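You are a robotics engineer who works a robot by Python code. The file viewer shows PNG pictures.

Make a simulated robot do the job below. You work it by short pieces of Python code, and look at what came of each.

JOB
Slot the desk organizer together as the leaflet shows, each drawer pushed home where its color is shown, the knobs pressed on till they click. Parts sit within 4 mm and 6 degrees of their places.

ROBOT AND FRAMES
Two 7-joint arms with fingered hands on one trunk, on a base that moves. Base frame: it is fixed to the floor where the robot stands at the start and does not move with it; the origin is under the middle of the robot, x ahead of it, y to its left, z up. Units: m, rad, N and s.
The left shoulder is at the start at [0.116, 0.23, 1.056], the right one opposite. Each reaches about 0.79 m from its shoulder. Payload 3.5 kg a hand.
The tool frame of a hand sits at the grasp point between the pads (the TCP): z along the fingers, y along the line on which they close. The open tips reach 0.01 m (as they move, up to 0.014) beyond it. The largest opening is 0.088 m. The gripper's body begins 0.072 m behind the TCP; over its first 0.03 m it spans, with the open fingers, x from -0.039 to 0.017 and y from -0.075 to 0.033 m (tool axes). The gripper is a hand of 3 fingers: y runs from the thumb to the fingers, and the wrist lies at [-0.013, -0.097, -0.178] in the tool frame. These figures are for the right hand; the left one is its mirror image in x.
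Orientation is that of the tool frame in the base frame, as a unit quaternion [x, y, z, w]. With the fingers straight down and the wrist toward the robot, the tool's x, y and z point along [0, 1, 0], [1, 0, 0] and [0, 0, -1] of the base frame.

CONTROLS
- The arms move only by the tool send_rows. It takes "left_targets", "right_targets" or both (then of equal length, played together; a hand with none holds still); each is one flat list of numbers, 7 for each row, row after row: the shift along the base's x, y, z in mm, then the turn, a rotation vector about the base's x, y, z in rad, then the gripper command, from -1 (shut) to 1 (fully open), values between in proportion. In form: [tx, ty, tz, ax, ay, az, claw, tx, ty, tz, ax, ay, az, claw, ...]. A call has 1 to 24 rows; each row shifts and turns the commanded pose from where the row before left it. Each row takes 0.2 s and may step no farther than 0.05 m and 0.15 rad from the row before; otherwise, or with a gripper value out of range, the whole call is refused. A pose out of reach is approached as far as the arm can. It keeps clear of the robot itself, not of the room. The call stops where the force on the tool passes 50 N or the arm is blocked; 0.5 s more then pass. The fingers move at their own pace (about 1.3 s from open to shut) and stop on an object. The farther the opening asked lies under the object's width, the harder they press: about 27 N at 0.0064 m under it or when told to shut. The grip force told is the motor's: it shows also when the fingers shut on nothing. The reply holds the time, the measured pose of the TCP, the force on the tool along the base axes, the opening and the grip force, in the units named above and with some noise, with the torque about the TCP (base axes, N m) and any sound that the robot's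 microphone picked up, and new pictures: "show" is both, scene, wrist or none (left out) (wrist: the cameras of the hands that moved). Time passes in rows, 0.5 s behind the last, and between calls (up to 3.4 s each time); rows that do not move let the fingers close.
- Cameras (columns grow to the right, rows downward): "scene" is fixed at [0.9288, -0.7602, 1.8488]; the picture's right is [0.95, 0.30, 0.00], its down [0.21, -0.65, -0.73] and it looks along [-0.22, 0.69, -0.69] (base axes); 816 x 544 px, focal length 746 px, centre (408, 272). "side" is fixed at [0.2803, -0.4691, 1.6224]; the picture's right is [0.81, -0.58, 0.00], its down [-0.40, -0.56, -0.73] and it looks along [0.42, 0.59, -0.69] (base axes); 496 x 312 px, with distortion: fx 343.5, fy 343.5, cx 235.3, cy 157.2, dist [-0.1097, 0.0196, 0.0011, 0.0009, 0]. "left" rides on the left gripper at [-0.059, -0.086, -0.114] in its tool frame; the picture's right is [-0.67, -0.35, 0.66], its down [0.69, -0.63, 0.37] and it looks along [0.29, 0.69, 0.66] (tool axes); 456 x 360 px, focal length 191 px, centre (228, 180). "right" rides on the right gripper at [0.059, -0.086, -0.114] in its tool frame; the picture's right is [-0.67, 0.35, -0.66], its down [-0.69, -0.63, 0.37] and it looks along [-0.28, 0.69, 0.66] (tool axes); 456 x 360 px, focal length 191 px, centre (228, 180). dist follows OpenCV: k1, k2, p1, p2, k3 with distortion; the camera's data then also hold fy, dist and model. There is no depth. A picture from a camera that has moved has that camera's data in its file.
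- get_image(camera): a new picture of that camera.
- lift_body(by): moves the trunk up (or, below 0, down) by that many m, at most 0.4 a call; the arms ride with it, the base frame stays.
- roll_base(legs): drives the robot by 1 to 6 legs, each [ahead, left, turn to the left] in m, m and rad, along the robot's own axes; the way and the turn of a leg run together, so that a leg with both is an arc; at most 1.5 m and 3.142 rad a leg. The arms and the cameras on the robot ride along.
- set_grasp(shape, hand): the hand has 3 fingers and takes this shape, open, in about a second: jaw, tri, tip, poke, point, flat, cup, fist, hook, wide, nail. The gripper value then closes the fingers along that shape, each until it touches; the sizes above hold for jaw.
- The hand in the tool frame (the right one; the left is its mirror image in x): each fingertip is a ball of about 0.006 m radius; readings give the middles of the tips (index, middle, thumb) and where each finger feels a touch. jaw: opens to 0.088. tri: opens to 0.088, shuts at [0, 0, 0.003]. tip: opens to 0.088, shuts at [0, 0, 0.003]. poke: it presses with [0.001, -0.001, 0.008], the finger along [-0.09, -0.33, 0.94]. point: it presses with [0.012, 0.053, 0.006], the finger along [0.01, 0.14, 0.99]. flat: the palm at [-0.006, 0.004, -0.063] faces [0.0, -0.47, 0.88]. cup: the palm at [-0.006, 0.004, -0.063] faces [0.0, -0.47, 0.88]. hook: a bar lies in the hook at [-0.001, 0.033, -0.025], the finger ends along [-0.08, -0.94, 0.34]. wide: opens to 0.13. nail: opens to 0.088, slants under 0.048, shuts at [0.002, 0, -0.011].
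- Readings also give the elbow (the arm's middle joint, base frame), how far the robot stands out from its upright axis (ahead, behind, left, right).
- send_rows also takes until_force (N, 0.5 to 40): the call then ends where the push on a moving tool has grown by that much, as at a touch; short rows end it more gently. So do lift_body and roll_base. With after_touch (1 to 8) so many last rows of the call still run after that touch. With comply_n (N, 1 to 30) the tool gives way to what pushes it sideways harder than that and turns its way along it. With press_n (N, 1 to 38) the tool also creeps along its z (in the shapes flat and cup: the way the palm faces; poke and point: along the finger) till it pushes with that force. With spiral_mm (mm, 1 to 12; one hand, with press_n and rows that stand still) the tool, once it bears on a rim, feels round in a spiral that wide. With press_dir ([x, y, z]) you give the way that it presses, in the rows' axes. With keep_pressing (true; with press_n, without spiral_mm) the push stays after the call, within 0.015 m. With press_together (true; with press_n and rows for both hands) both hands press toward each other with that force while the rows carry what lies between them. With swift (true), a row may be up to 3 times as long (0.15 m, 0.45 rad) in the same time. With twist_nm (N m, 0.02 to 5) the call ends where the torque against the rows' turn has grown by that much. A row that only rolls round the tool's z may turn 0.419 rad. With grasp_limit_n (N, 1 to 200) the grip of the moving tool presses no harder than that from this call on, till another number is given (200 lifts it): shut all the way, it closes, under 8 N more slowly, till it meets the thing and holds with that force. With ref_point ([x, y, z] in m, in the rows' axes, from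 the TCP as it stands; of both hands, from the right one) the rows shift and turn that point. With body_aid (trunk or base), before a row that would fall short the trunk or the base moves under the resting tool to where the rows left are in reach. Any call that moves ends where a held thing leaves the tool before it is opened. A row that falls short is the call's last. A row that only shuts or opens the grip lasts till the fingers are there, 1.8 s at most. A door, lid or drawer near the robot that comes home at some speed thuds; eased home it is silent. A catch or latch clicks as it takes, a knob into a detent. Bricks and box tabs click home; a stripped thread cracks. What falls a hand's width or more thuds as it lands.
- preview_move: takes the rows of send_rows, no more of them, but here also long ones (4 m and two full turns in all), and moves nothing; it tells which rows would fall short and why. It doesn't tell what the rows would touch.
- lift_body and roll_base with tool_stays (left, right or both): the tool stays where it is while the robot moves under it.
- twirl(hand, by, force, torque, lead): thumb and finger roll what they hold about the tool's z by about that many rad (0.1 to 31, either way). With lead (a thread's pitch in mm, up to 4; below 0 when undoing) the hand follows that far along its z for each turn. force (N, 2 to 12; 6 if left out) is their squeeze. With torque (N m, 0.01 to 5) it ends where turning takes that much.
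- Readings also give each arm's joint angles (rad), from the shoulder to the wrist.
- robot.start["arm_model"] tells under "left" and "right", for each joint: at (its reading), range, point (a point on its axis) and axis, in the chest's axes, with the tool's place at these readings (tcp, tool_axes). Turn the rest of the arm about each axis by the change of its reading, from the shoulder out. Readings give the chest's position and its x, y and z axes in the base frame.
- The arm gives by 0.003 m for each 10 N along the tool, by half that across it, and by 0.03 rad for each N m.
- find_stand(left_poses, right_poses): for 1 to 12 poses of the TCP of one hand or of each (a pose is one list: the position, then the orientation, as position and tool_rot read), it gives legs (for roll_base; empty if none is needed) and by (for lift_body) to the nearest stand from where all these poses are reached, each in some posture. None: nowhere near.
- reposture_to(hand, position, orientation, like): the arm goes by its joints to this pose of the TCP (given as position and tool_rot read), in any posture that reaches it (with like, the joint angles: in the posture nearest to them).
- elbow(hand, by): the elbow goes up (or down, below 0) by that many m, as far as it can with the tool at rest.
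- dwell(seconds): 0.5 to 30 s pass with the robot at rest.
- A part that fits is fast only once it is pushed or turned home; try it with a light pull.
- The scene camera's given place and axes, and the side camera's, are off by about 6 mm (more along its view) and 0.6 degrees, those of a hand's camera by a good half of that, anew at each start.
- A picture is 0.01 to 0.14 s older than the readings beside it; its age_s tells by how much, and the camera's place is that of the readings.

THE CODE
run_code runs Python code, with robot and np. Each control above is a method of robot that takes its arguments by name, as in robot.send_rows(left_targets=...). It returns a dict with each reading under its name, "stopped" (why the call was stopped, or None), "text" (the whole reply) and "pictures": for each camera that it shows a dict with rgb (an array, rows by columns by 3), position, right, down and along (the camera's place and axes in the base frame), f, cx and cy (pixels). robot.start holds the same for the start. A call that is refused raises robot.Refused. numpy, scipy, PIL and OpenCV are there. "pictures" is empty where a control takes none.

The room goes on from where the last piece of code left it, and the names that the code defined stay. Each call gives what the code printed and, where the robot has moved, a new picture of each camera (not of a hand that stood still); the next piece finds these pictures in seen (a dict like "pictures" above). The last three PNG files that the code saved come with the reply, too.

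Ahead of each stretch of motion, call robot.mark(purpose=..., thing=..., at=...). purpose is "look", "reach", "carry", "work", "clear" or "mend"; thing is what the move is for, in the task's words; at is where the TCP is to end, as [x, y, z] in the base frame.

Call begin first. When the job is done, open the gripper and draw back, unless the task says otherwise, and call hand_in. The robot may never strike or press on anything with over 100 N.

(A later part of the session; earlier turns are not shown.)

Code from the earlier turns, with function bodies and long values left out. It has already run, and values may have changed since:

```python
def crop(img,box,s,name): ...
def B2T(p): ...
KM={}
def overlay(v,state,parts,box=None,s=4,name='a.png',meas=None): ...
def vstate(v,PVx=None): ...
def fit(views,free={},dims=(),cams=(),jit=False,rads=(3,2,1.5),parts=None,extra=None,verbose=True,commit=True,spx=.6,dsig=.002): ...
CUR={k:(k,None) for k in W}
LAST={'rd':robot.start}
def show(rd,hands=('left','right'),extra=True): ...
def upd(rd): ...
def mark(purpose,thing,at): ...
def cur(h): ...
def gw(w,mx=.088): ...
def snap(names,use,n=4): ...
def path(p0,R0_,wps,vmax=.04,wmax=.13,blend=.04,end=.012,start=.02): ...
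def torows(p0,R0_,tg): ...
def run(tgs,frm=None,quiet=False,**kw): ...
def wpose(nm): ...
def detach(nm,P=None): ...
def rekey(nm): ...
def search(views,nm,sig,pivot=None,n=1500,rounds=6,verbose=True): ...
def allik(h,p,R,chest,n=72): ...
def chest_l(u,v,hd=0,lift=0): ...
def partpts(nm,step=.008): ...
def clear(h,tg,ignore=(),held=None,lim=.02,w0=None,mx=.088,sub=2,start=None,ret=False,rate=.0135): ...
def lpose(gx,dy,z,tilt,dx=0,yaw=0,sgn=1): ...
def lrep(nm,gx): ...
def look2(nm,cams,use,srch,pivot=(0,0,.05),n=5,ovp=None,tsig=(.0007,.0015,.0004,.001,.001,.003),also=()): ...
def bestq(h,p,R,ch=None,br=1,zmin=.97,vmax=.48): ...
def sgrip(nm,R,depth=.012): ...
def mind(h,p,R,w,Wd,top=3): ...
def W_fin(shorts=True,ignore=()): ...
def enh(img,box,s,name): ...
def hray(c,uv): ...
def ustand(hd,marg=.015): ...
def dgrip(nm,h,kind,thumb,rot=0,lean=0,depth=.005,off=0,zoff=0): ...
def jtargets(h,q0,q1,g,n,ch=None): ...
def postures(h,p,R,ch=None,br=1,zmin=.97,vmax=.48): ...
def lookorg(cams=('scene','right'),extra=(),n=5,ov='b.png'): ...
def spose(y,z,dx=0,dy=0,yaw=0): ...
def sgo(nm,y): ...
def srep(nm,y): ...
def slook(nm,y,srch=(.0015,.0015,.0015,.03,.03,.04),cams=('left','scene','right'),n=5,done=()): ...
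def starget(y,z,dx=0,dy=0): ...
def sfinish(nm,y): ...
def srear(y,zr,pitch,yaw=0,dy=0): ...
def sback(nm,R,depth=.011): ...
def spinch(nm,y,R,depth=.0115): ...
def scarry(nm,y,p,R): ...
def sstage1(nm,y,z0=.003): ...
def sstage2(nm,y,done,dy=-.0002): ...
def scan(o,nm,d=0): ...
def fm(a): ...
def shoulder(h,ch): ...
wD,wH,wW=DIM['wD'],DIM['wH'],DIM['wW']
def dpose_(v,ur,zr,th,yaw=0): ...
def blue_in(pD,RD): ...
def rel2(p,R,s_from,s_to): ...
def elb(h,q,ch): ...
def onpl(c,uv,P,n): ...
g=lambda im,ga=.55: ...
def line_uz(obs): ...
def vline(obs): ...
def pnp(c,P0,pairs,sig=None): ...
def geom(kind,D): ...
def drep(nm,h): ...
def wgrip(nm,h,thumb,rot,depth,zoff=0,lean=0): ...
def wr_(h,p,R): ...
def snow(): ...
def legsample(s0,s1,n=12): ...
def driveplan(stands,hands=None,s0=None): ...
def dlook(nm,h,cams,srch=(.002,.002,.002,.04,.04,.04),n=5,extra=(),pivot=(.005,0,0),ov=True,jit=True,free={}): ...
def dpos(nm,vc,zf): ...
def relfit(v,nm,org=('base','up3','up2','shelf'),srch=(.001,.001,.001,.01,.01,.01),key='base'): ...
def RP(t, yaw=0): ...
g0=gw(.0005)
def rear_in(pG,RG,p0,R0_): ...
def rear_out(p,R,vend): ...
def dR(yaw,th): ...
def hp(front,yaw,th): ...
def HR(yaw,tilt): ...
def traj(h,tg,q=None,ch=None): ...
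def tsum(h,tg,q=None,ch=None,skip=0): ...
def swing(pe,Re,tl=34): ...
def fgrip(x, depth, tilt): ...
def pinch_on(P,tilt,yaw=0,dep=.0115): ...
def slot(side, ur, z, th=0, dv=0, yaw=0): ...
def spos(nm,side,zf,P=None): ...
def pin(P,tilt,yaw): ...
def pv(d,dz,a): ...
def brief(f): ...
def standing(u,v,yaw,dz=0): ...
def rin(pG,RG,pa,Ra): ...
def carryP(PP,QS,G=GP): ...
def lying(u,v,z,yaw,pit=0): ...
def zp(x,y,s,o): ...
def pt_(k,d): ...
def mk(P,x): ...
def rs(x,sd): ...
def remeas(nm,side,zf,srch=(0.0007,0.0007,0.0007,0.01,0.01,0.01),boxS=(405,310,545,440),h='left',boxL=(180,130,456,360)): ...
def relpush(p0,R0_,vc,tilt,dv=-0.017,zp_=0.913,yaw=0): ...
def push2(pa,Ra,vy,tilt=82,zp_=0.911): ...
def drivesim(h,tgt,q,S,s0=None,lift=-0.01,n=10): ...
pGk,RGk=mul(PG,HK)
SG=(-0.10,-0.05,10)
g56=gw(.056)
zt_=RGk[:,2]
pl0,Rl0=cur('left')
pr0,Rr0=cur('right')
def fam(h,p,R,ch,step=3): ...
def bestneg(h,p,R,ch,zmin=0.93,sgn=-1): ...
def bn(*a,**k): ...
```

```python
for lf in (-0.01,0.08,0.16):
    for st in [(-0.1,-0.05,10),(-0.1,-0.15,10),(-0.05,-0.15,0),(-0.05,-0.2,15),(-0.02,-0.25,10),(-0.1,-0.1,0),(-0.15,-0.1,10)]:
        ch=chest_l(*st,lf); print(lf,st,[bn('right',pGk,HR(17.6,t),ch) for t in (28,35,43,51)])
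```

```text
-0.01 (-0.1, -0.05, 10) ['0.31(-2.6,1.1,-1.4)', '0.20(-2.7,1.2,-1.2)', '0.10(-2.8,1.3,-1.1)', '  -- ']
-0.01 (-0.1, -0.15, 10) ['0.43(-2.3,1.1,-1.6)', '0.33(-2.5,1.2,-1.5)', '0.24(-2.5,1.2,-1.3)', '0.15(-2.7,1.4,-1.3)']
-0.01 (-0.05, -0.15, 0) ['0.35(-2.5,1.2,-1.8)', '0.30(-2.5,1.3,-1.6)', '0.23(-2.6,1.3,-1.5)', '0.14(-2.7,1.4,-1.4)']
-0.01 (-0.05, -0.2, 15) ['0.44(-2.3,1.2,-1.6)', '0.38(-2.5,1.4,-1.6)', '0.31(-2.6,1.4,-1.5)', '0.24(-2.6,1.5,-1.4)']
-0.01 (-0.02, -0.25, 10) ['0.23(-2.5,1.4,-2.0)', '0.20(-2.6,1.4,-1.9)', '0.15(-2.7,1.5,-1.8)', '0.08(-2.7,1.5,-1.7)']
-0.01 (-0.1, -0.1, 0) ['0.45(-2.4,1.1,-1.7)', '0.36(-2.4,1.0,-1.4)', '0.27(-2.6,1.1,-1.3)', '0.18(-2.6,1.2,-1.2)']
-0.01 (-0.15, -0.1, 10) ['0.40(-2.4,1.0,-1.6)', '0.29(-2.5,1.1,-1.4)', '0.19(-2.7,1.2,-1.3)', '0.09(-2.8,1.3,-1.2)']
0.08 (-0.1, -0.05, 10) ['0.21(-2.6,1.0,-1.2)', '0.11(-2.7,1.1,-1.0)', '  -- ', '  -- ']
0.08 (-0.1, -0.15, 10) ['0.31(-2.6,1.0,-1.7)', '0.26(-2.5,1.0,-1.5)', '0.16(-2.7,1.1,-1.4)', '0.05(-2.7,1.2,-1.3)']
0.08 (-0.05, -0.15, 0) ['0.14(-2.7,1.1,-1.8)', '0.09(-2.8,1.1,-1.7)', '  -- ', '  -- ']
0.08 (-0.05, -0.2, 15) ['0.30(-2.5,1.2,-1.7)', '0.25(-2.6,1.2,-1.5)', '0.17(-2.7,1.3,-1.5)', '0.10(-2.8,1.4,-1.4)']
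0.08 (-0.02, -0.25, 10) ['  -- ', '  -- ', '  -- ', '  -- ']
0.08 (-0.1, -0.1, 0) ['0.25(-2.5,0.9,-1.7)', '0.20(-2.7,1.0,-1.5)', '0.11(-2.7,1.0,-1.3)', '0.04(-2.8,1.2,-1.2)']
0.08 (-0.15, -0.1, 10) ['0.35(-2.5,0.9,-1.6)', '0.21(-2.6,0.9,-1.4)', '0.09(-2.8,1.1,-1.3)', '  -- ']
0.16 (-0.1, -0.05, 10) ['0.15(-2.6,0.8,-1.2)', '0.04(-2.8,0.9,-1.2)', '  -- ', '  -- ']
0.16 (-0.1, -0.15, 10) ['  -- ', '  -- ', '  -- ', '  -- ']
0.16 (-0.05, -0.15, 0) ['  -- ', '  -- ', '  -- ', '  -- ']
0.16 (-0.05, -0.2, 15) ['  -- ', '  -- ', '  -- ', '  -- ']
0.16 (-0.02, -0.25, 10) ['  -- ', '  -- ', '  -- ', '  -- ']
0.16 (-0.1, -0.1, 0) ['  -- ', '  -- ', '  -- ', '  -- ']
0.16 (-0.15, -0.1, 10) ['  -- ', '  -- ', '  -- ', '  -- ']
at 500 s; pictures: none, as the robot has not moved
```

```python
for lf in (-0.01,-0.06):
    for st in [(-0.05,-0.2,15),(-0.1,-0.2,20),(-0.08,-0.25,25),(-0.05,-0.27,25),(-0.05,-0.3,30),(-0.1,-0.2,10),(-0.08,-0.22,15),(-0.12,-0.15,0),(-0.08,-0.27,20)]:
        ch=chest_l(*st,lf); b=bestneg('right',pGk,RGk,ch)
        print(lf,st,[bn('right',pGk,HR(17.6,t),ch) for t in (43,51)], None if b[1] is None else (np.round(b[1],1),np.round(b[2],2)), round(float(np.linalg.norm(wr_('right',pGk,RGk)-shoulder('right',ch))),3))
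```

```text
-0.01 (-0.05, -0.2, 15) ['0.31(-2.6,1.4,-1.5)', '0.24(-2.6,1.5,-1.4)'] (array([ 2.6, -0.1, -2.4,  1.4, -2.7,  1.4, -0.9]), array([ 0.27, -0.15,  1.16])) 0.503
-0.01 (-0.1, -0.2, 20) ['0.23(-2.6,1.4,-1.5)', '0.16(-2.7,1.5,-1.4)'] (array([ 2.5,  0. , -2.5,  1.4, -2.8,  1.4, -0.9]), array([ 0.26, -0.15,  1.15])) 0.506
-0.01 (-0.08, -0.25, 25) ['0.28(-2.6,1.5,-1.5)', '0.20(-2.7,1.5,-1.5)'] (array([ 2.5,  0. , -2.5,  1.3, -2.7,  1.4, -1. ]), array([ 0.28, -0.16,  1.14])) 0.518
-0.01 (-0.05, -0.27, 25) ['0.32(-2.5,1.5,-1.6)', '0.22(-2.6,1.6,-1.5)'] (array([ 2.4, -0. , -2.4,  1.3, -2.7,  1.5, -1.1]), array([ 0.3 , -0.18,  1.13])) 0.524
-0.01 (-0.05, -0.3, 30) ['0.31(-2.5,1.5,-1.6)', '0.21(-2.6,1.6,-1.6)'] (array([ 2.4,  0. , -2.4,  1.3, -2.7,  1.5, -1.2]), array([ 0.31, -0.18,  1.13])) 0.531
-0.01 (-0.1, -0.2, 10) ['0.28(-2.5,1.2,-1.6)', '0.21(-2.6,1.3,-1.5)'] (array([ 2.5, -0.2, -2.4,  1.1, -2.7,  1.2, -1. ]), array([ 0.24, -0.17,  1.12])) 0.548
-0.01 (-0.08, -0.22, 15) ['0.32(-2.5,1.3,-1.6)', '0.24(-2.6,1.4,-1.5)'] (array([ 2.5, -0.1, -2.4,  1.2, -2.7,  1.3, -1. ]), array([ 0.26, -0.17,  1.13])) 0.534
-0.01 (-0.12, -0.15, 0) ['0.22(-2.6,1.1,-1.6)', '0.13(-2.6,1.2,-1.4)'] (array([ 2.5, -0.2, -2.4,  1. , -2.7,  1.1, -0.9]), array([ 0.2 , -0.16,  1.11])) 0.56
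-0.01 (-0.08, -0.27, 20) ['0.30(-2.5,1.4,-1.7)', '0.24(-2.6,1.4,-1.6)'] (array([ 2.4, -0.1, -2.3,  1.1, -2.7,  1.4, -1.2]), array([ 0.28, -0.2 ,  1.1 ])) 0.557
-0.06 (-0.05, -0.2, 15) ['0.27(-2.6,1.6,-1.6)', '0.19(-2.7,1.6,-1.5)'] (array([ 2.8,  0. , -2.3,  1.6, -2.7,  1.5, -1.1]), array([ 0.29, -0.17,  1.14])) 0.481
-0.06 (-0.1, -0.2, 20) ['0.31(-2.6,1.4,-1.5)', '0.23(-2.6,1.5,-1.4)'] (array([ 2.8,  0.1, -2.4,  1.6, -2.7,  1.4, -1. ]), array([ 0.26, -0.16,  1.15])) 0.481
-0.06 (-0.08, -0.25, 25) ['0.34(-2.5,1.5,-1.6)', '0.24(-2.6,1.6,-1.5)'] (array([ 2.7,  0.2, -2.4,  1.5, -2.7,  1.5, -1.1]), array([ 0.3 , -0.18,  1.13])) 0.494
-0.06 (-0.05, -0.27, 25) ['0.32(-2.5,1.5,-1.6)', '0.27(-2.5,1.6,-1.6)'] (array([ 2.7,  0.1, -2.3,  1.5, -2.7,  1.5, -1.2]), array([ 0.31, -0.19,  1.13])) 0.501
-0.06 (-0.05, -0.3, 30) ['0.35(-2.5,1.6,-1.7)', '0.25(-2.5,1.6,-1.6)'] (array([ 2.7,  0.1, -2.3,  1.4, -2.7,  1.6, -1.2]), array([ 0.32, -0.19,  1.12])) 0.507
-0.06 (-0.1, -0.2, 10) ['0.32(-2.4,1.3,-1.6)', '0.30(-2.5,1.4,-1.5)'] (array([ 2.7, -0.1, -2.4,  1.3, -2.6,  1.2, -1. ]), array([ 0.24, -0.18,  1.12])) 0.526
-0.06 (-0.08, -0.22, 15) ['0.31(-2.5,1.4,-1.6)', '0.28(-2.5,1.5,-1.5)'] (array([ 2.8, -0. , -2.4,  1.4, -2.6,  1.3, -1. ]), array([ 0.26, -0.18,  1.13])) 0.512
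-0.06 (-0.12, -0.15, 0) ['0.33(-2.5,1.2,-1.7)', '0.23(-2.5,1.2,-1.5)'] (array([ 2.7, -0.1, -2.3,  1.2, -2.6,  1.1, -1. ]), array([ 0.21, -0.17,  1.11])) 0.54
-0.06 (-0.08, -0.27, 20) ['0.38(-2.4,1.4,-1.7)', '0.28(-2.5,1.5,-1.6)'] (array([ 2.6,  0. , -2.3,  1.3, -2.6,  1.4, -1.2]), array([ 0.28, -0.2 ,  1.1 ])) 0.535
at 500 s; pictures: none, as the robot has not moved
```

```python
SG=(-0.06,-0.23,17); chG=chest_l(*SG,-0.01)
pRdy=np.array([0.47,0.0,1.0]); RRdy=HR(17.6,25)
pLp,RLp_=rel2(np.array([0.45,0.34,1.0]),HR(250,8),(0,0,0),SG)
pL1,RL1_=rel2(pLp,RLp_,SG,snow()); pR1,RR1_=rel2(pRdy,RRdy,SG,snow())
print(pL1,pR1,pLp)
tL_=path(pl0,Rl0,[(pl0+[-0.045,0,0.004],RP(76),g0),(np.array([0.67,-0.18,0.955]),RP(48,12),gw(.034)),(pL1,RL1_,gw(.034))],vmax=0.04,blend=0.03,start=0.015,end=0.02)
tR_=path(pr0,Rr0,[(pR1,RR1_,g56)],vmax=0.028,start=0.015,end=0.02)
print(len(tL_),len(tR_))
clear('left',tL_,ignore=('pink',),lim=.015); s_,qL_=tsum('left',tL_); print(s_)
clear('right',tR_,lim=.05); s_,qR_=tsum('right',tR_); print(s_)
print('left elbow at SG',elb('left',qL_,chG),'right',elb('right',qR_,chG))
def hookin(pa,Ra,pG_,RG_,back=0.05):
    z_=RG_[:,2]
    return path(pa,Ra,[(pG_-z_*back+[0,0,0.012],RG_,g56),(pG_-z_*(back-0.012),RG_,g56)],vmax=0.025,blend=0.015,start=0.012,end=0.008)
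tgH=hookin(pRdy,RRdy,pGk,RGk,0.062)+[(pGk-zt_*d,RGk,g56) for d in (0.035,0.02,0.008,0)]
clear('right',tgH,start=(pRdy,RRdy),w0=0.056,lim=.04); s_,qH=tsum('right',tgH,q=qR_,ch=chG); print(s_,elb('right',qH,chG))
legs,TG,ss=driveplan([SG]); print(legs)
for h,(p_,R_) in {'left':(pL1,RL1_),'right':(pR1,RR1_)}.items():
    sw=[rel2(p_,R_,snow(),s)+(0,) for s in ss]; clear(h,sw,start=(p_,R_),lim=.06)
```

```text
[ 0.5752 -0.2314  1.    ] [ 0.5783 -0.5331  1.    ] [0.2709 0.2267 1.    ]
15 14
left clear: top 5.3(thumb@0), shelf 7.7(mid@0)
margin 0.44 (q5@0) min|q6| 1.28 maxstep 0.18 err 0.1 elz 1.06 end [1.2, 1.7, -0.5, 1.7, -1.5, 2.1, 1.0]
right clear: 
margin 0.30 (q5@13) min|q6| 1.51 maxstep 0.11 err 0.0 elz 1.17 end [2.5, 0.5, -1.7, 1.7, -2.6, 1.7, -1.9]
left elbow at SG [array([-0.0022,  0.3283,  1.0786]), array([0.2668, 0.3173, 1.179 ])] right [array([ 0.3547, -0.3104,  1.2087]), array([ 0.317 , -0.0395,  1.1206])]
right clear: green 6.9(thumb@10)
margin 0.05 (q5@2) min|q6| 1.48 maxstep 0.19 err 0.2 elz 1.12 end [2.4, -0.1, -2.3, 1.3, -2.8, 1.5, -1.2] [array([ 0.2942, -0.177 ,  1.1225]), array([0.3356, 0.036 , 0.934 ])]
[[-0.09607987414531342, 0.12916757277695998, 0.7105904340170313]]
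left clear: 
right clear:
at 500 s; pictures: none, as the robot has not moved
```

```python
mark('reach','green drawer',pGk)
rd=run({'left':tL_,'right':tR_})
assert not rd['stopped']
legs,TG,ss=driveplan([SG])
rd=robot.roll_base(legs=legs); upd(rd); print(rd['stopped'],snow()); show(rd)
pa,Ra=cur('right')
tgH=hookin(pa,Ra,pGk,RGk,0.062); tgH2=[(pGk-zt_*d,RGk,g56) for d in (0.035,0.02,0.008,0)]
rows=list(np.array(torows(pa,Ra,tgH+tgH2),float).ravel())
print(robot.preview_move(right_targets=rows)['text'])
rekey('green'); keyG=CUR['green'][0]
Vg=snap(['right','scene','left'],['green'],n=6)
search(Vg,'green',(0.002,0.002,0.0005,0.003,0.003,0.03),pivot=(0.05,0,0))
fit(Vg,free={keyG:(0.002,0.002,0.001,0.005,0.005,0.03)},rads=(2,1.5,1.2),jit=True)
overlay(Vg[0],vstate(Vg[0]),['green'],s=2,name='a.png'); overlay(Vg[1],vstate(Vg[1]),['green'],box=(280,210,380,320),s=7,name='b.png'); overlay(Vg[2],vstate(Vg[2]),['green'],s=2,name='c.png')
print(wpose('green'))
```

```text
left p [ 0.577  -0.2296  1.0013] y [-0.692 -0.72  -0.048] z [ 0.126 -0.056 -0.99 ] F [-0.   1.3  0.3] M [-0.01  0.01  0.  ] w 0.0331 gf 0.2
   q [ 1.2   1.68 -0.46  1.71 -1.48  2.12  1.05] el [0.432 0.024 1.08 ] tips [[-0.0048, 0.0225, 0.0027], [0.0096, 0.0222, 0.0023], [-0.0002, -0.0242, 0.0033]]
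right p [ 0.5785 -0.533   0.9999] y [ 0.852 -0.336  0.401] z [ 0.319 -0.274 -0.907] F [ 0.1 -0.3  1.2] M [0.   0.01 0.06] w 0.0551 gf 0.0
   q [ 2.49  0.53 -1.73  1.73 -2.56  1.7  -1.89] el [ 0.281 -0.691  1.214] tips [[0.0057, 0.0336, 0.0028], [-0.0095, 0.0339, 0.0025], [0.0002, -0.0337, 0.0027]]
  > left joints allow a turn about the tool's z of: [4.538, -1.571]
  > right joints allow a turn about the tool's z of: [0.873, -1.047]
   err mm [1.8 1.8 1.3] deg [ 0.06  0.04 -0.33]
   err mm [ 0.3  0.1 -0.1] deg [ 0.12  0.08 -0.05]
None (np.float64(-0.061282618292158975), np.float64(-0.2303363859559699), np.float64(17.768311535926305))
left p [0.2677 0.2301 1.0008] y [-0.044 -0.998 -0.05 ] z [ 0.128  0.044 -0.991] F [-0.5 -0.3  0.9] M [-0.04 -0.02 -0.03] w 0.0331 gf 0.1
   q [ 1.2   1.68 -0.46  1.71 -1.48  2.12  1.05] el [-0.01   0.327  1.08 ] tips [[-0.0048, 0.0225, 0.0027], [0.0096, 0.0222, 0.0023], [-0.0002, -0.0242, 0.0033]]
right p [0.4685 0.0023 0.9996] y [0.862 0.308 0.402] z [ 0.422  0.002 -0.907] F [-0.  -0.1  0.2] M [0.   0.01 0.01] w 0.0551 gf 0.1
   q [ 2.49  0.54 -1.73  1.74 -2.56  1.7  -1.89] el [ 0.348 -0.313  1.216] tips [[0.0057, 0.0336, 0.0028], [-0.0095, 0.0339, 0.0025], [0.0002, -0.0337, 0.0027]]
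right hand would fall short: row 5, 6, 7, 8, 9, 10 (row 5: the arm would meet the robot's body; short by 0.021 m and 0.087 rad; another posture of the arm reaches the last pose; with body_aid the robot looks for a place from which the rows are in reach)
right fingertips at the last pose, as now bent (base frame): [[0.505, 0.23, 0.921], [0.512, 0.217, 0.921], [0.47, 0.204, 0.868]]
search green 543.1 -> 573.2 [ 0.6  0.1  0.4 -0.1 -0.  -0.9]
views: [('right', 235, 0.25), ('scene', 39, 0.13), ('left', 31, 0.22)]
green#409 [0.5047 0.1025 0.9095] rv [ 117.6   17.9 -118. ] moved [-0.2 -0.4  0.1 -0.1  0.1  0.8] sd [0.3 0.4 0.4 0.2 0.2 0.3]
(array([0.5047, 0.1025, 0.9095]), array([[-0.0024,  0.3   , -0.9539],
       [-0.0039, -0.9539, -0.3   ],
       [-1.    ,  0.003 ,  0.0035]]))
at 506 s; pictures: scene, right, left, side, a.png, b.png, c.png
```

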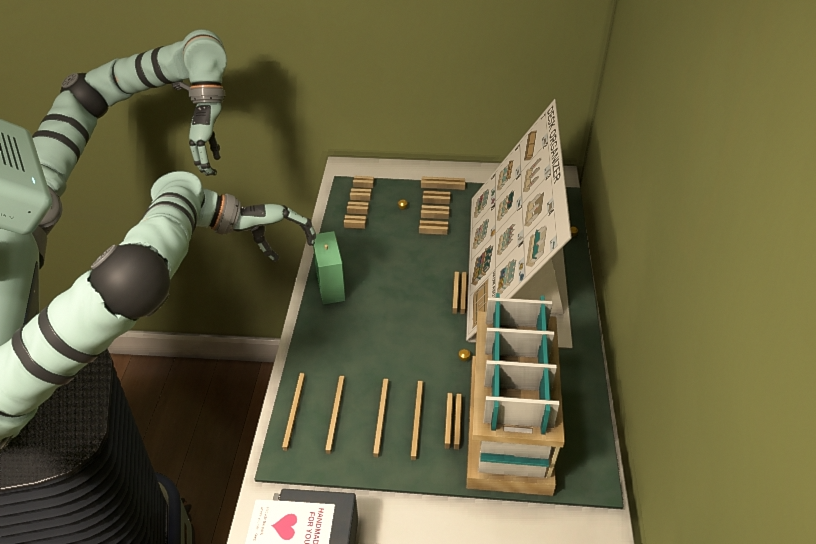

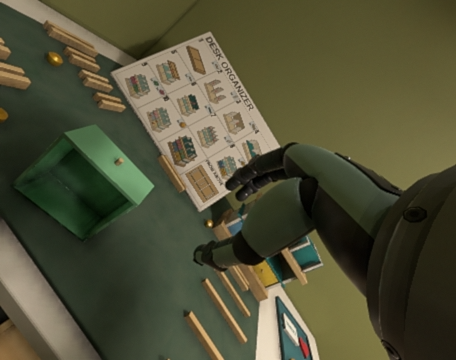

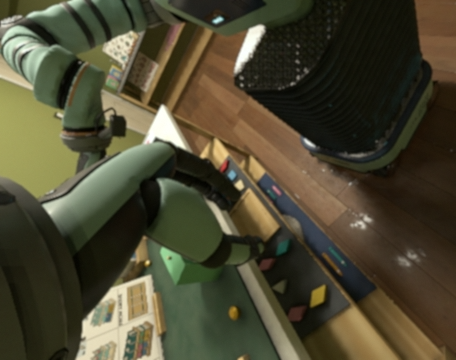

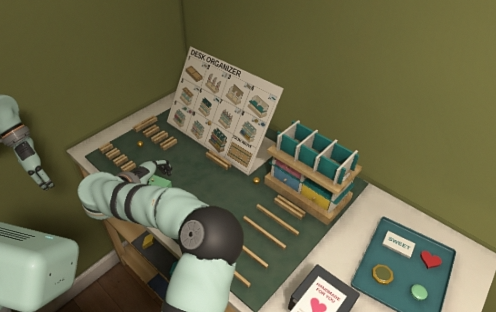

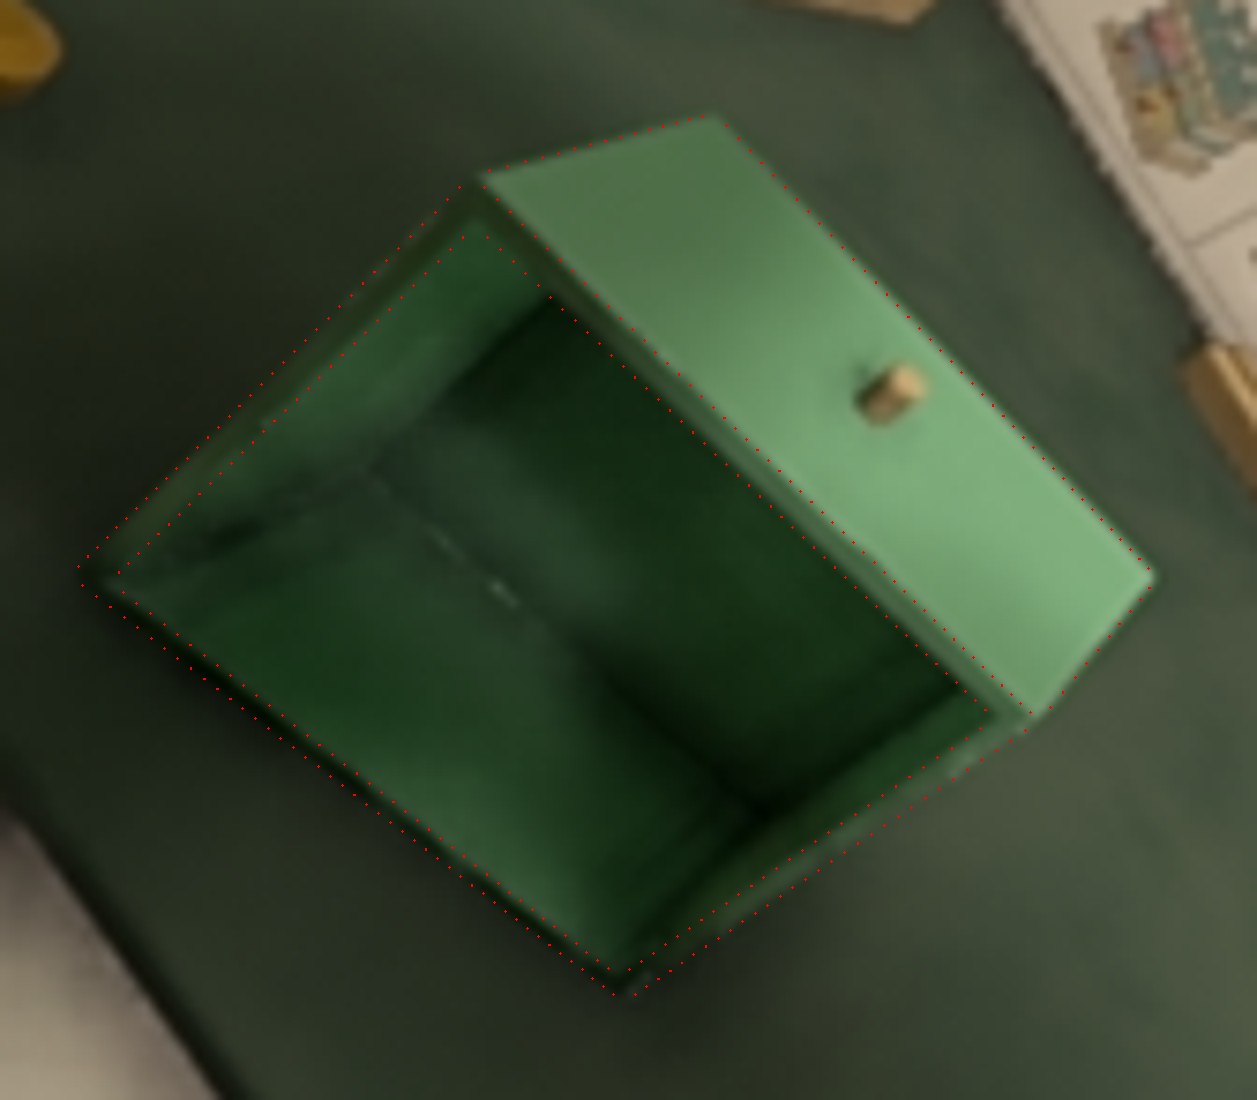

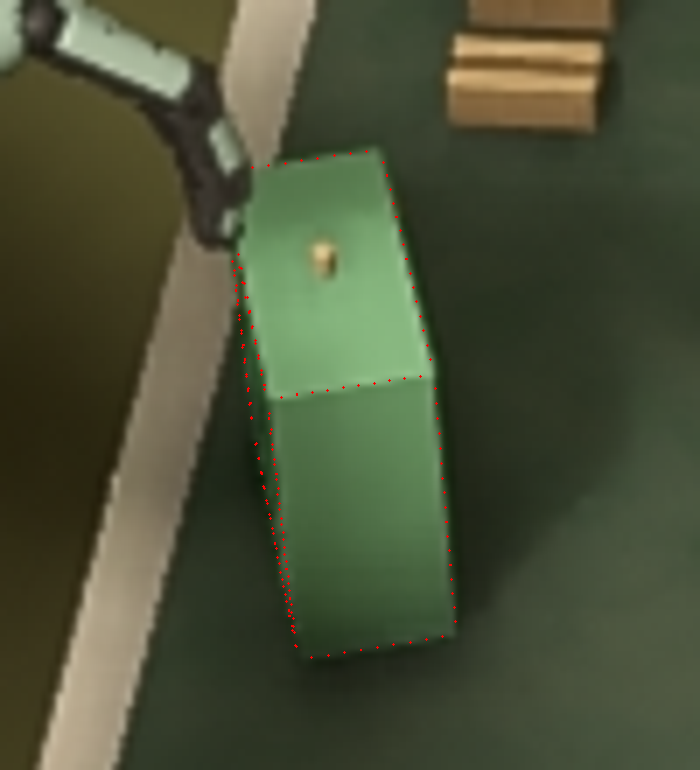

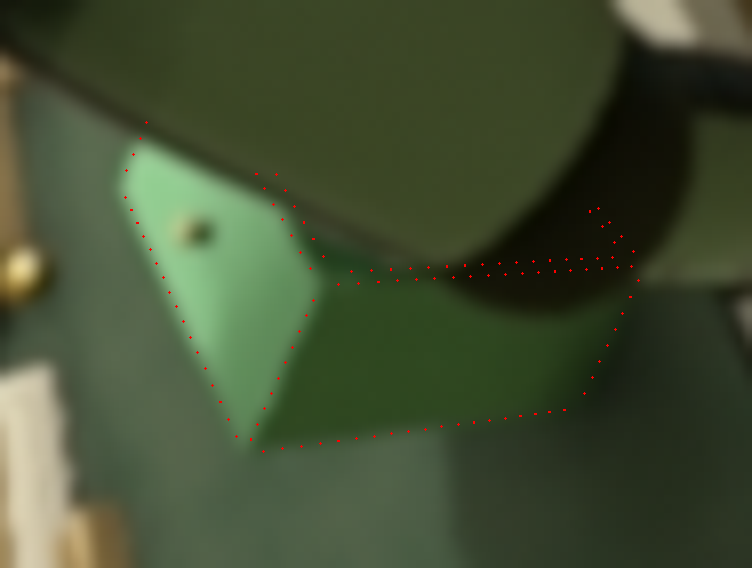

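```python
PG=standing(0.5047,0.1025,197.45); detach('green',PG)
def hookpose(P,tilt,yaw=17.45,cy=0.0125,cz=-0.005):
    R=HR(yaw,tilt); corner=P[0]+P[1]@np.array([0,0,-wH/2])
    return corner-R@np.array([0,cy,cz]),R
print(hookpose(PG,51)[0],pGk)
for tilt,w_ in [(30,0.078),(34,0.075),(38,0.072),(42,0.068),(46,0.062)]:
    pG_,RG_=hookpose(PG,tilt); z_=RG_[:,2]; gq=gw(w_)
    tg=path(pa,Ra,[(pG_-z_*0.062+[0,0,0.01],RG_,gq),(pG_-z_*0.04,RG_,gq),(pG_,RG_,gq)],vmax=0.022,blend=0.015,start=0.012,end=0.008)
    rows=list(np.array(torows(pa,Ra,tg),float).ravel())
    print(tilt,len(tg),robot.preview_move(right_targets=rows)['text'].split('\n')[0]); clear('right',tg,lim=.03)
crop(g(Vg[0]['cam']['rgb'],0.7),(30,35,80,85),16,'a.png')
crop(g(Vg[0]['cam']['rgb'],0.7),(100,143,140,183),20,'b.png')
crop(g(Vg[0]['cam']['rgb'],0.7),(190,205,230,245),20,'c.png')
```

```text
[0.5221 0.1054 0.8964] [0.5216 0.1081 0.8967]
30 10 right hand would fall short: row 6 (row 6: the arm would meet the robot's body; short by 0.018 m and 0.017 rad; another posture of the arm reaches the last pose; with body_aid the robot looks for a place from which the rows are in reach)
right clear: green 8.5(thumb@9)
34 10 right hand would fall short: row 6 (row 6: the arm would meet the robot's body; short by 0.009 m and 0.017 rad; another posture of the arm reaches the last pose; with body_aid the robot looks for a place from which the rows are in reach)
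right clear: green 7.8(thumb@9)
38 10 right hand would fall short: row 5, 6 (row 5: the arm would meet the robot's body; short by 0.01 m and 0.017 rad; another posture of the arm reaches the last pose; with body_aid the robot looks for a place from which the rows are in reach)
right clear: green 7.4(thumb@9)
42 10 right hand would fall short: row 5, 6 (row 5: the arm would meet the robot's body; short by 0.018 m and 0.052 rad; another posture of the arm reaches the last pose; with body_aid the robot looks for a place from which the rows are in reach)
right clear: green 7.4(thumb@9)
46 10 right hand would fall short: row 5, 6 (row 5: the arm would meet the robot's body; short by 0.02 m and 0.07 rad; another posture of the arm reaches the last pose; with body_aid the robot looks for a place from which the rows are in reach)
right clear: green 6.7(thumb@9)
at 506 s; pictures: scene, side, a.png, b.png, c.png
```

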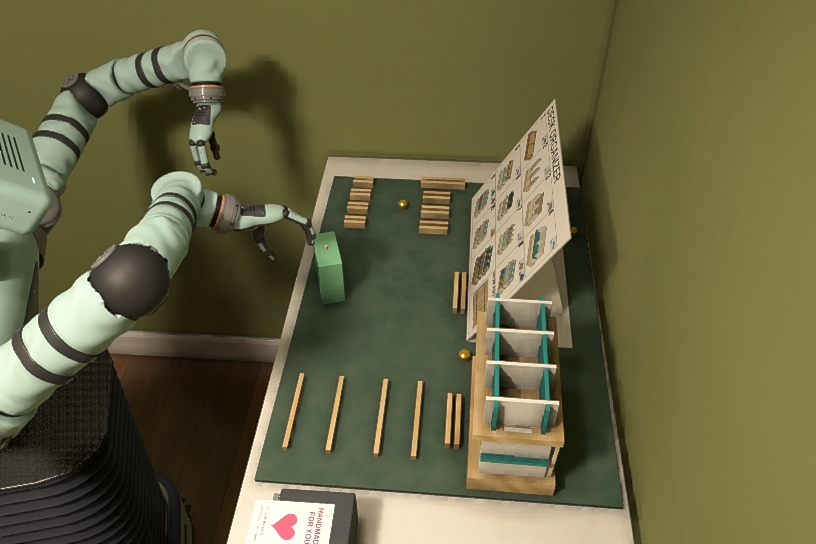

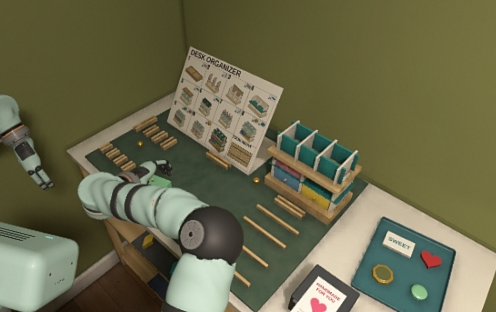

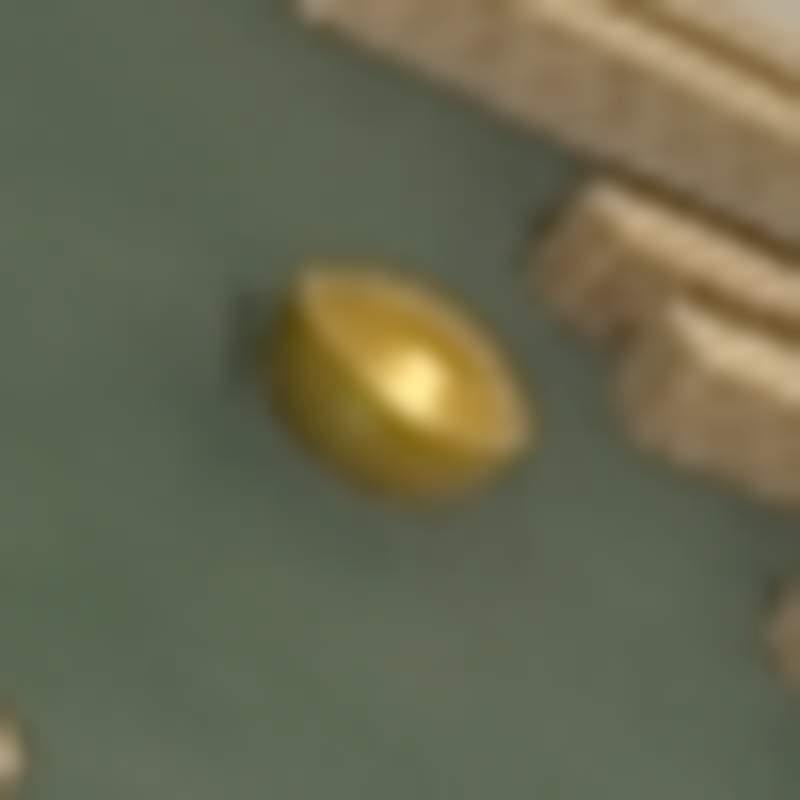

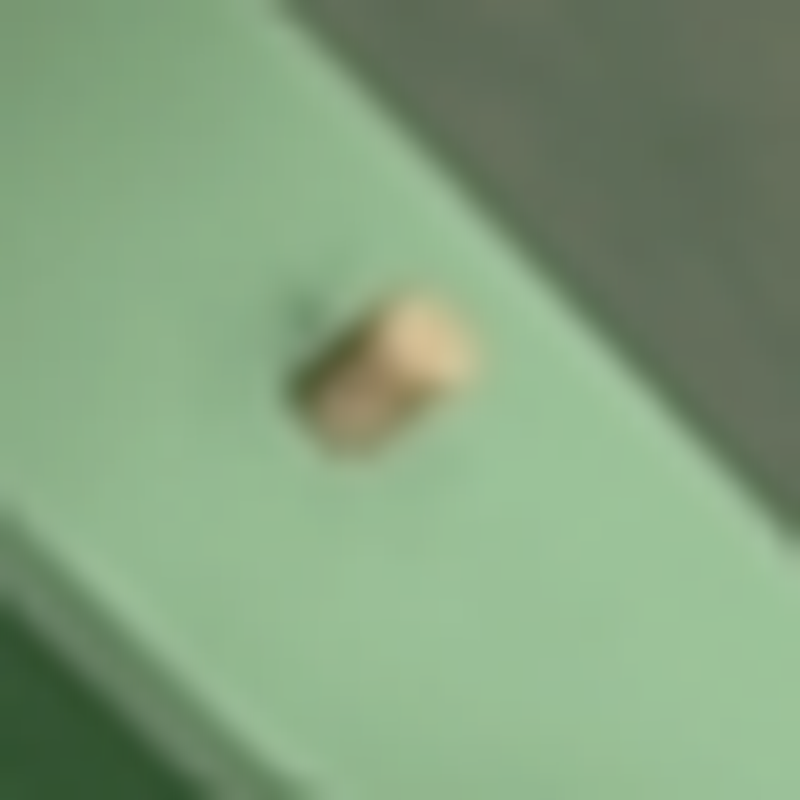

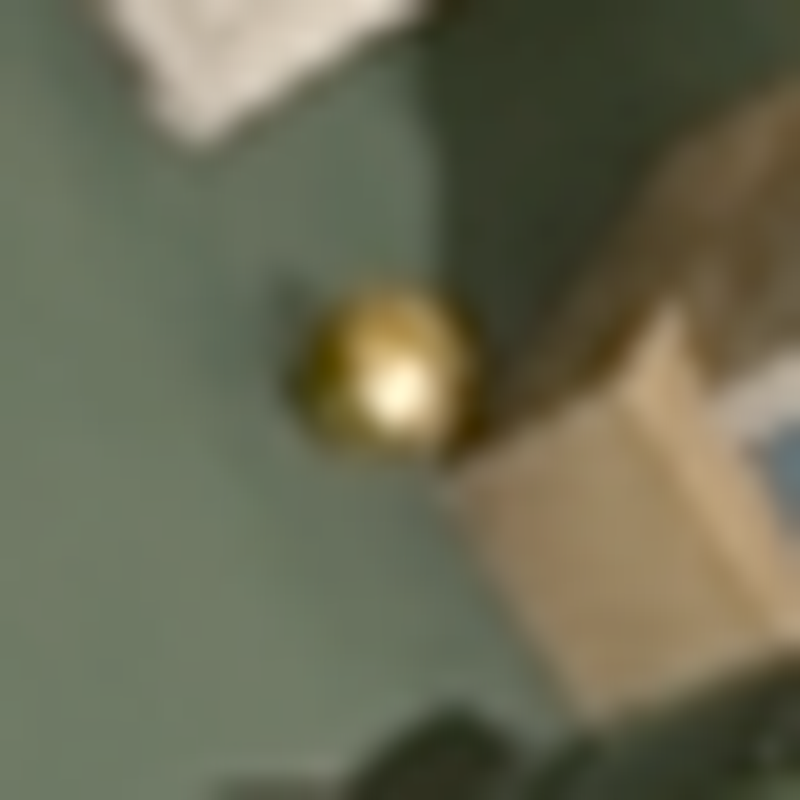

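```python
fw=np.array([np.cos(np.radians(17.45)),np.sin(np.radians(17.45)),0]); lf_=np.array([-fw[1],fw[0],0])
def hookpath(tilt,w_,bk,side):
    pG_,RG_=hookpose(PG,tilt); gq=gw(w_)
    return path(pa,Ra,[(pG_-fw*bk-lf_*side*1.3+[0,0,0.062],HR(17.45,tilt-5),gq),(pG_-fw*bk-lf_*side+[0,0,0.016],RG_,gq),(pG_,RG_,gq)],vmax=0.022,blend=0.008,start=0.012,end=0.008)
for tilt,w_,bk,side in [(51,0.07,0.028,0.02),(46,0.074,0.025,0.02),(42,0.078,0.022,0.02),(38,0.08,0.02,0.02),(46,0.074,0.025,0.0)]:
    tg=hookpath(tilt,w_,bk,side)
    rows=list(np.array(torows(pa,Ra,tg),float).ravel())
    print(tilt,len(tg),robot.preview_move(right_targets=rows)['text'].split('\n')[0][:150]); clear('right',tg,lim=.03); print(tsum('right',tg)[0])
```

```text
51 10 right hand would fall short: row 5, 6, 7, 8, 9, 10 (row 5: the arm would meet the robot's body; short by 0.008 m and 0.035 rad; another posture of the
right clear: green 8.4(thumb@5)
margin 0.05 (q5@4) min|q6| 1.61 maxstep 0.11 err 0.2 elz 1.10 end [2.3, -0.1, -2.2, 1.1, -2.8, 1.6, -1.6]
46 9 right hand would fall short: row 5, 6, 7, 8, 9 (row 5: the arm would meet the robot's body; short by 0.008 m and 0.017 rad; another posture of the arm
right clear: green 9.6(thumb@8)
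margin 0.05 (q5@4) min|q6| 1.59 maxstep 0.12 err 0.1 elz 1.10 end [2.3, -0.0, -2.1, 1.1, -2.8, 1.6, -1.7]
42 9 right hand would fall short: row 6, 7, 8, 9 (row 6: the arm would meet the robot's body; short by 0.019 m and 0.035 rad; another posture of the arm re
right clear: green 9.8(thumb@8)
margin 0.05 (q5@5) min|q6| 1.58 maxstep 0.12 err 0.2 elz 1.10 end [2.3, 0.0, -2.0, 1.1, -2.8, 1.6, -1.7]
38 9 right hand would fall short: row 7, 8, 9 (row 7: the arm would meet the robot's body; short by 0.018 m and 0.035 rad; another posture of the arm reach
right clear: green 9.7(thumb@8)
margin 0.05 (q5@6) min|q6| 1.58 maxstep 0.12 err 0.0 elz 1.10 end [2.3, 0.1, -1.9, 1.1, -2.8, 1.6, -1.8]
46 10 right hand would fall short: row 5, 6, 7, 8 (row 5: the arm would meet the robot's body; short by 0.01 m and 0.035 rad; another posture of the arm rea
right clear: green 9.6(thumb@9)
margin 0.05 (q5@6) min|q6| 1.59 maxstep 0.10 err 0.2 elz 1.10 end [2.3, -0.0, -2.1, 1.1, -2.8, 1.6, -1.7]
at 506 s; pictures: scene, side
```

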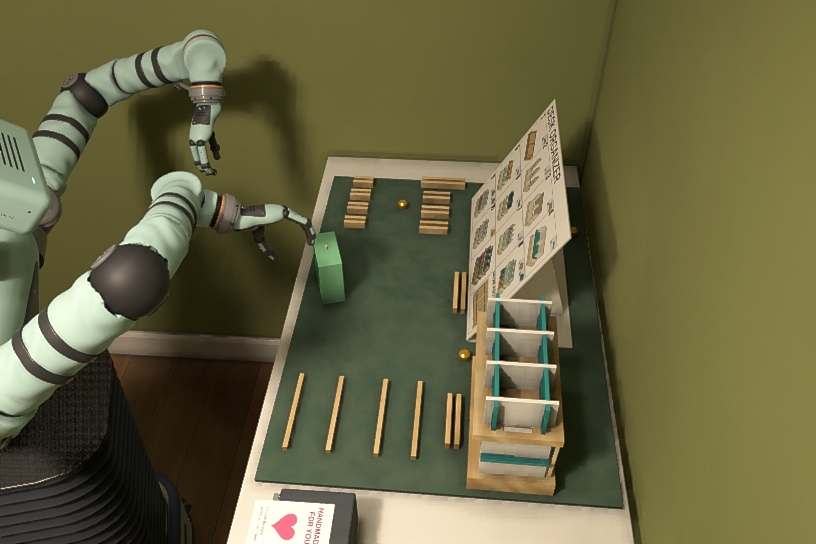

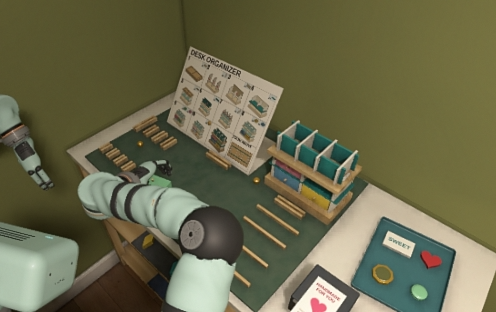

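```python
import re
def pv_at(h,tg,S):
    s0=snow(); t2=[rel2(t[0],t[1],S,s0)+(t[2],) for t in tg]
    rows=list(np.array(torows(*cur(h),t2),float).ravel())
    tx=robot.preview_move(**{h+'_targets':rows})['text'].split('\n')[0]
    if tx.startswith('every'): return 'ok'
    m=re.search(r'row ([\d, ]+) \(row \d+: (.*?);',tx); return (m.group(1).replace(' ','')+':'+m.group(2)[-12:]) if m else tx[:60]
def hookpath(tilt,w_,bk,S):
    pG_,RG_=hookpose(PG,tilt); gq=gw(w_); pa_,Ra_=rel2(*cur('right'),snow(),S)
    return path(pa_,Ra_,[(pG_-fw*bk+[0,0,0.062],HR(17.45,tilt-5),gq),(pG_-fw*bk+[0,0,0.016],RG_,gq),(pG_,RG_,gq)],vmax=0.022,blend=0.008,start=0.012,end=0.008)
s0=snow()
for S in [tuple(s0),(-0.06,-0.19,17.8),(-0.06,-0.15,17.8),(-0.09,-0.19,17.8),(-0.06,-0.23,25),(-0.03,-0.23,25),(-0.09,-0.23,25),(-0.06,-0.27,28),(-0.03,-0.23,17.8),(-0.1,-0.15,10)]:
    print(np.round(S,2),[pv_at('right',hookpath(t,w_,bk,S),S) for t,w_,bk in [(30,0.084,0.016),(38,0.08,0.02),(46,0.074,0.025),(51,0.07,0.028)]])
```

```text
[-0.06 -0.23 17.77] ['ok', "7,8,9:robot's body", "5,6,7,8:robot's body", "5,6,7,8:robot's body"]
[-0.06 -0.19 17.8 ] ['ok', 'ok', "5,6,7,8:robot's body", "5,6,7,8,9:robot's body"]
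[-0.06 -0.15 17.8 ] ['ok', 'ok', "5,6,7:robot's body", "5,6,7,8:robot's body"]
[-0.09 -0.19 17.8 ] ['ok', 'ok', "7,8,9:robot's body", "5,6,7:robot's body"]
[-0.06 -0.23 25.  ] ['ok', 'ok', "7:robot's body", "6,7,8,9:robot's body"]
[-0.03 -0.23 25.  ] ['ok', 'ok', "5,6:robot's body", "4,5,6:robot's body"]
[-0.09 -0.23 25.  ] ['ok', 'ok', 'ok', "7,8:robot's body"]
[-0.06 -0.27 28.  ] ['ok', 'ok', "7,8:robot's body", "6,7,8:robot's body"]
[-0.03 -0.23 17.8 ] ['ok', "5,7,8,9:robot's body", "5,6,7,8:robot's body", "4,5,6,7,8:robot's body"]
[-0.1  -0.15 10.  ] ['ok', "9:robot's body", "7,8,9,10:robot's body", "6,7,8,9,10:robot's body"]
at 506 s; pictures: scene, side
```

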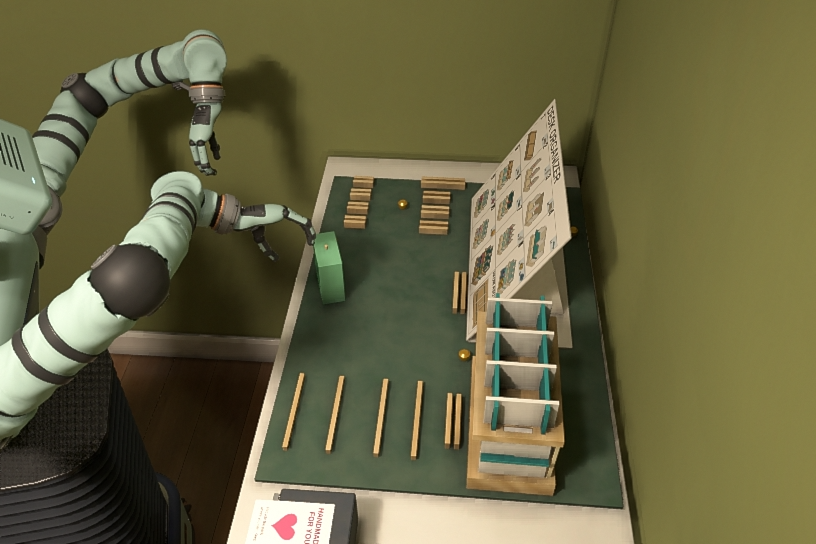

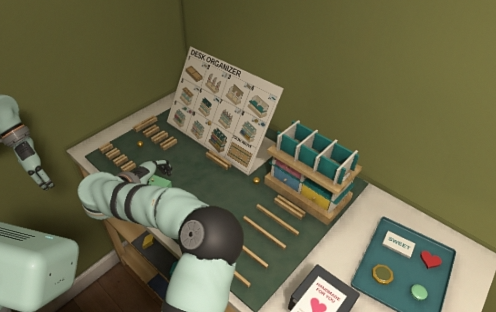

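```python
for S in [(-0.11,-0.23,28),(-0.12,-0.21,28),(-0.11,-0.25,33),(-0.13,-0.23,33),(-0.14,-0.20,25),(-0.11,-0.28,38),(-0.14,-0.24,38)]:
    print(np.round(S,2),[pv_at('right',hookpath(t,w_,bk,S),S) for t,w_,bk in [(46,0.074,0.025),(51,0.07,0.028),(55,0.07,0.032)]], np.round(rel2(*cur('left'),snow(),S)[0],2),np.round(rel2(B2T(LAST['rd']['left_elbow']),np.eye(3),snow(),S)[0],2),round(float(np.linalg.norm(wr_('right',pGk,RGk)-shoulder('right',chest_l(*S,-0.01)))),3))
```

```text
[-0.11 -0.23 28.  ] ['ok', 'ok', "8,9:robot's body"] [0.13 0.28 1.  ] [-0.16  0.33  1.08] 0.501
[-0.12 -0.21 28.  ] ['ok', 'ok', "10:robot's body"] [0.12 0.3  1.  ] [-0.17  0.35  1.08] 0.489
[-0.11 -0.25 33.  ] ['ok', 'ok', 'ok'] [0.09 0.28 1.  ] [-0.21  0.3   1.08] 0.496
[-0.13 -0.23 33.  ] ['ok', 'ok', 'ok'] [0.07 0.3  1.  ] [-0.23  0.32  1.08] 0.489
[-0.14 -0.2  25.  ] ['ok', 'ok', "9,10,11,12:robot's body"] [0.13 0.3  1.  ] [-0.16  0.36  1.08] 0.505
[-0.11 -0.28 38.  ] ['ok', 'ok', 'ok'] [0.04 0.27 1.  ] [-0.25  0.26  1.08] 0.5
[-0.14 -0.24 38.  ] ['ok', 'ok', 'ok'] [0.01 0.31 1.  ] [-0.28  0.3   1.08] 0.48
at 506 s; pictures: scene, side
```

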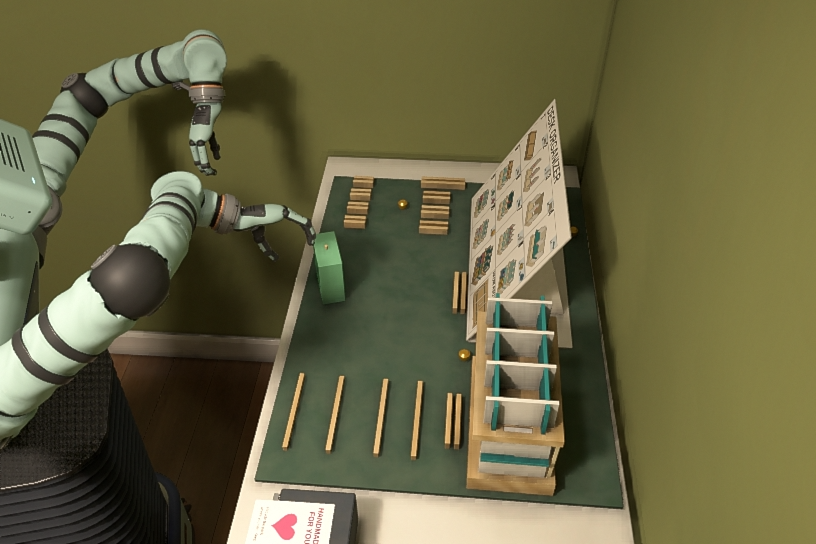

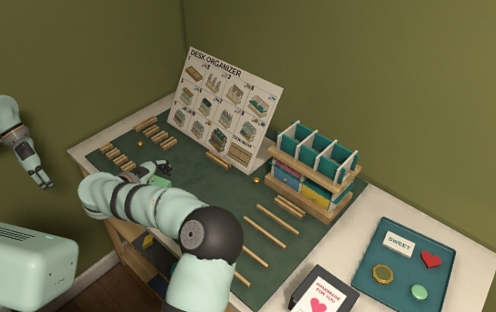

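```python
SG=(-0.11,-0.24,31)
legs,TG,ss=driveplan([SG]); print(legs); clear('right',TG['right'],lim=.06)
rd=robot.roll_base(legs=legs); upd(rd); print(rd['stopped'],snow())
pa,Ra=cur('right'); print(pa)
g70=gw(.068)
pG_,RG_=hookpose(PG,51)
tg=path(pa,Ra,[(pG_-fw*0.036+[0,0,0.05],HR(17.45,45),g70),(pG_-fw*0.030+[0,0,0.018],RG_,g70),(pG_,RG_,g70)],vmax=0.022,blend=0.008,start=0.012,end=0.008)
r_=pv_at('right',tg,snow()); print(r_); clear('right',tg,lim=.03)
assert r_=='ok'
rd=run({'right':tg})
dlook('green','right',['right','scene'],srch=(0.001,0.001,0.0005,0.003,0.003,0.01),pivot=(0.05,0,0))
```

```text
[[-0.0484689688544539, 0.011336672693728083, 0.23093652929623737]]
right clear: 
None (np.float64(-0.1119765805278667), np.float64(-0.2368095762702306), np.float64(30.774453485395988))
[0.3496 0.1096 0.9991]
ok
right clear: green 9.9(thumb@11)
right p [0.5206 0.1065 0.8961] y [0.6   0.302 0.74 ] z [ 0.777 -0.002 -0.629] F [0.3 0.8 0.7] M [-0.01  0.03 -0.01] w 0.0678 gf 0.0
   q [ 2.32  0.23 -2.32  1.34 -2.84  1.65 -1.5 ] el [ 0.299 -0.155  1.13 ] tips [[0.005, 0.0399, 0.0028], [-0.0101, 0.0397, 0.0029], [-0.0015, -0.0395, 0.003]]
  > right joints allow a turn about the tool's z of: [0.175, -1.396]
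   err mm [-1.6  1.2 -0.3] deg [-0.17  0.   -0.01]
search green 593.6 -> 631.8 [-0.1  0.3  1.5 -0.1  0.2 -0.1]
views: [('right', 279, 0.21), ('scene', 33, 0.2)]
green#411 [0.5047 0.1023 0.9103] rv [ 117.5   18.4 -118.1] moved [-0.  -0.6 -0.1  0.1  0.1  0.4] sd [0.3 0.4 0.4 0.2 0.3 0.2]
green [0.5047 0.1023 0.9103] x [-0.005 -0.    -1.   ] z [-0.953 -0.304  0.005]
 tips [[-12.6, -7.6, -45.5], [-16.0, 7.0, -43.7], [45.0, 7.1, 7.5]]
 touch [[15.4, -3.9, -20.1], [10.2, 10.9, -18.9], [18.9, 2.2, -15.5]] x in tool [ 0.237 -0.744  0.625] y in tool [-0.965 -0.106  0.239]
at 511 s; pictures: scene, right, left, side, a.png, b.png
```

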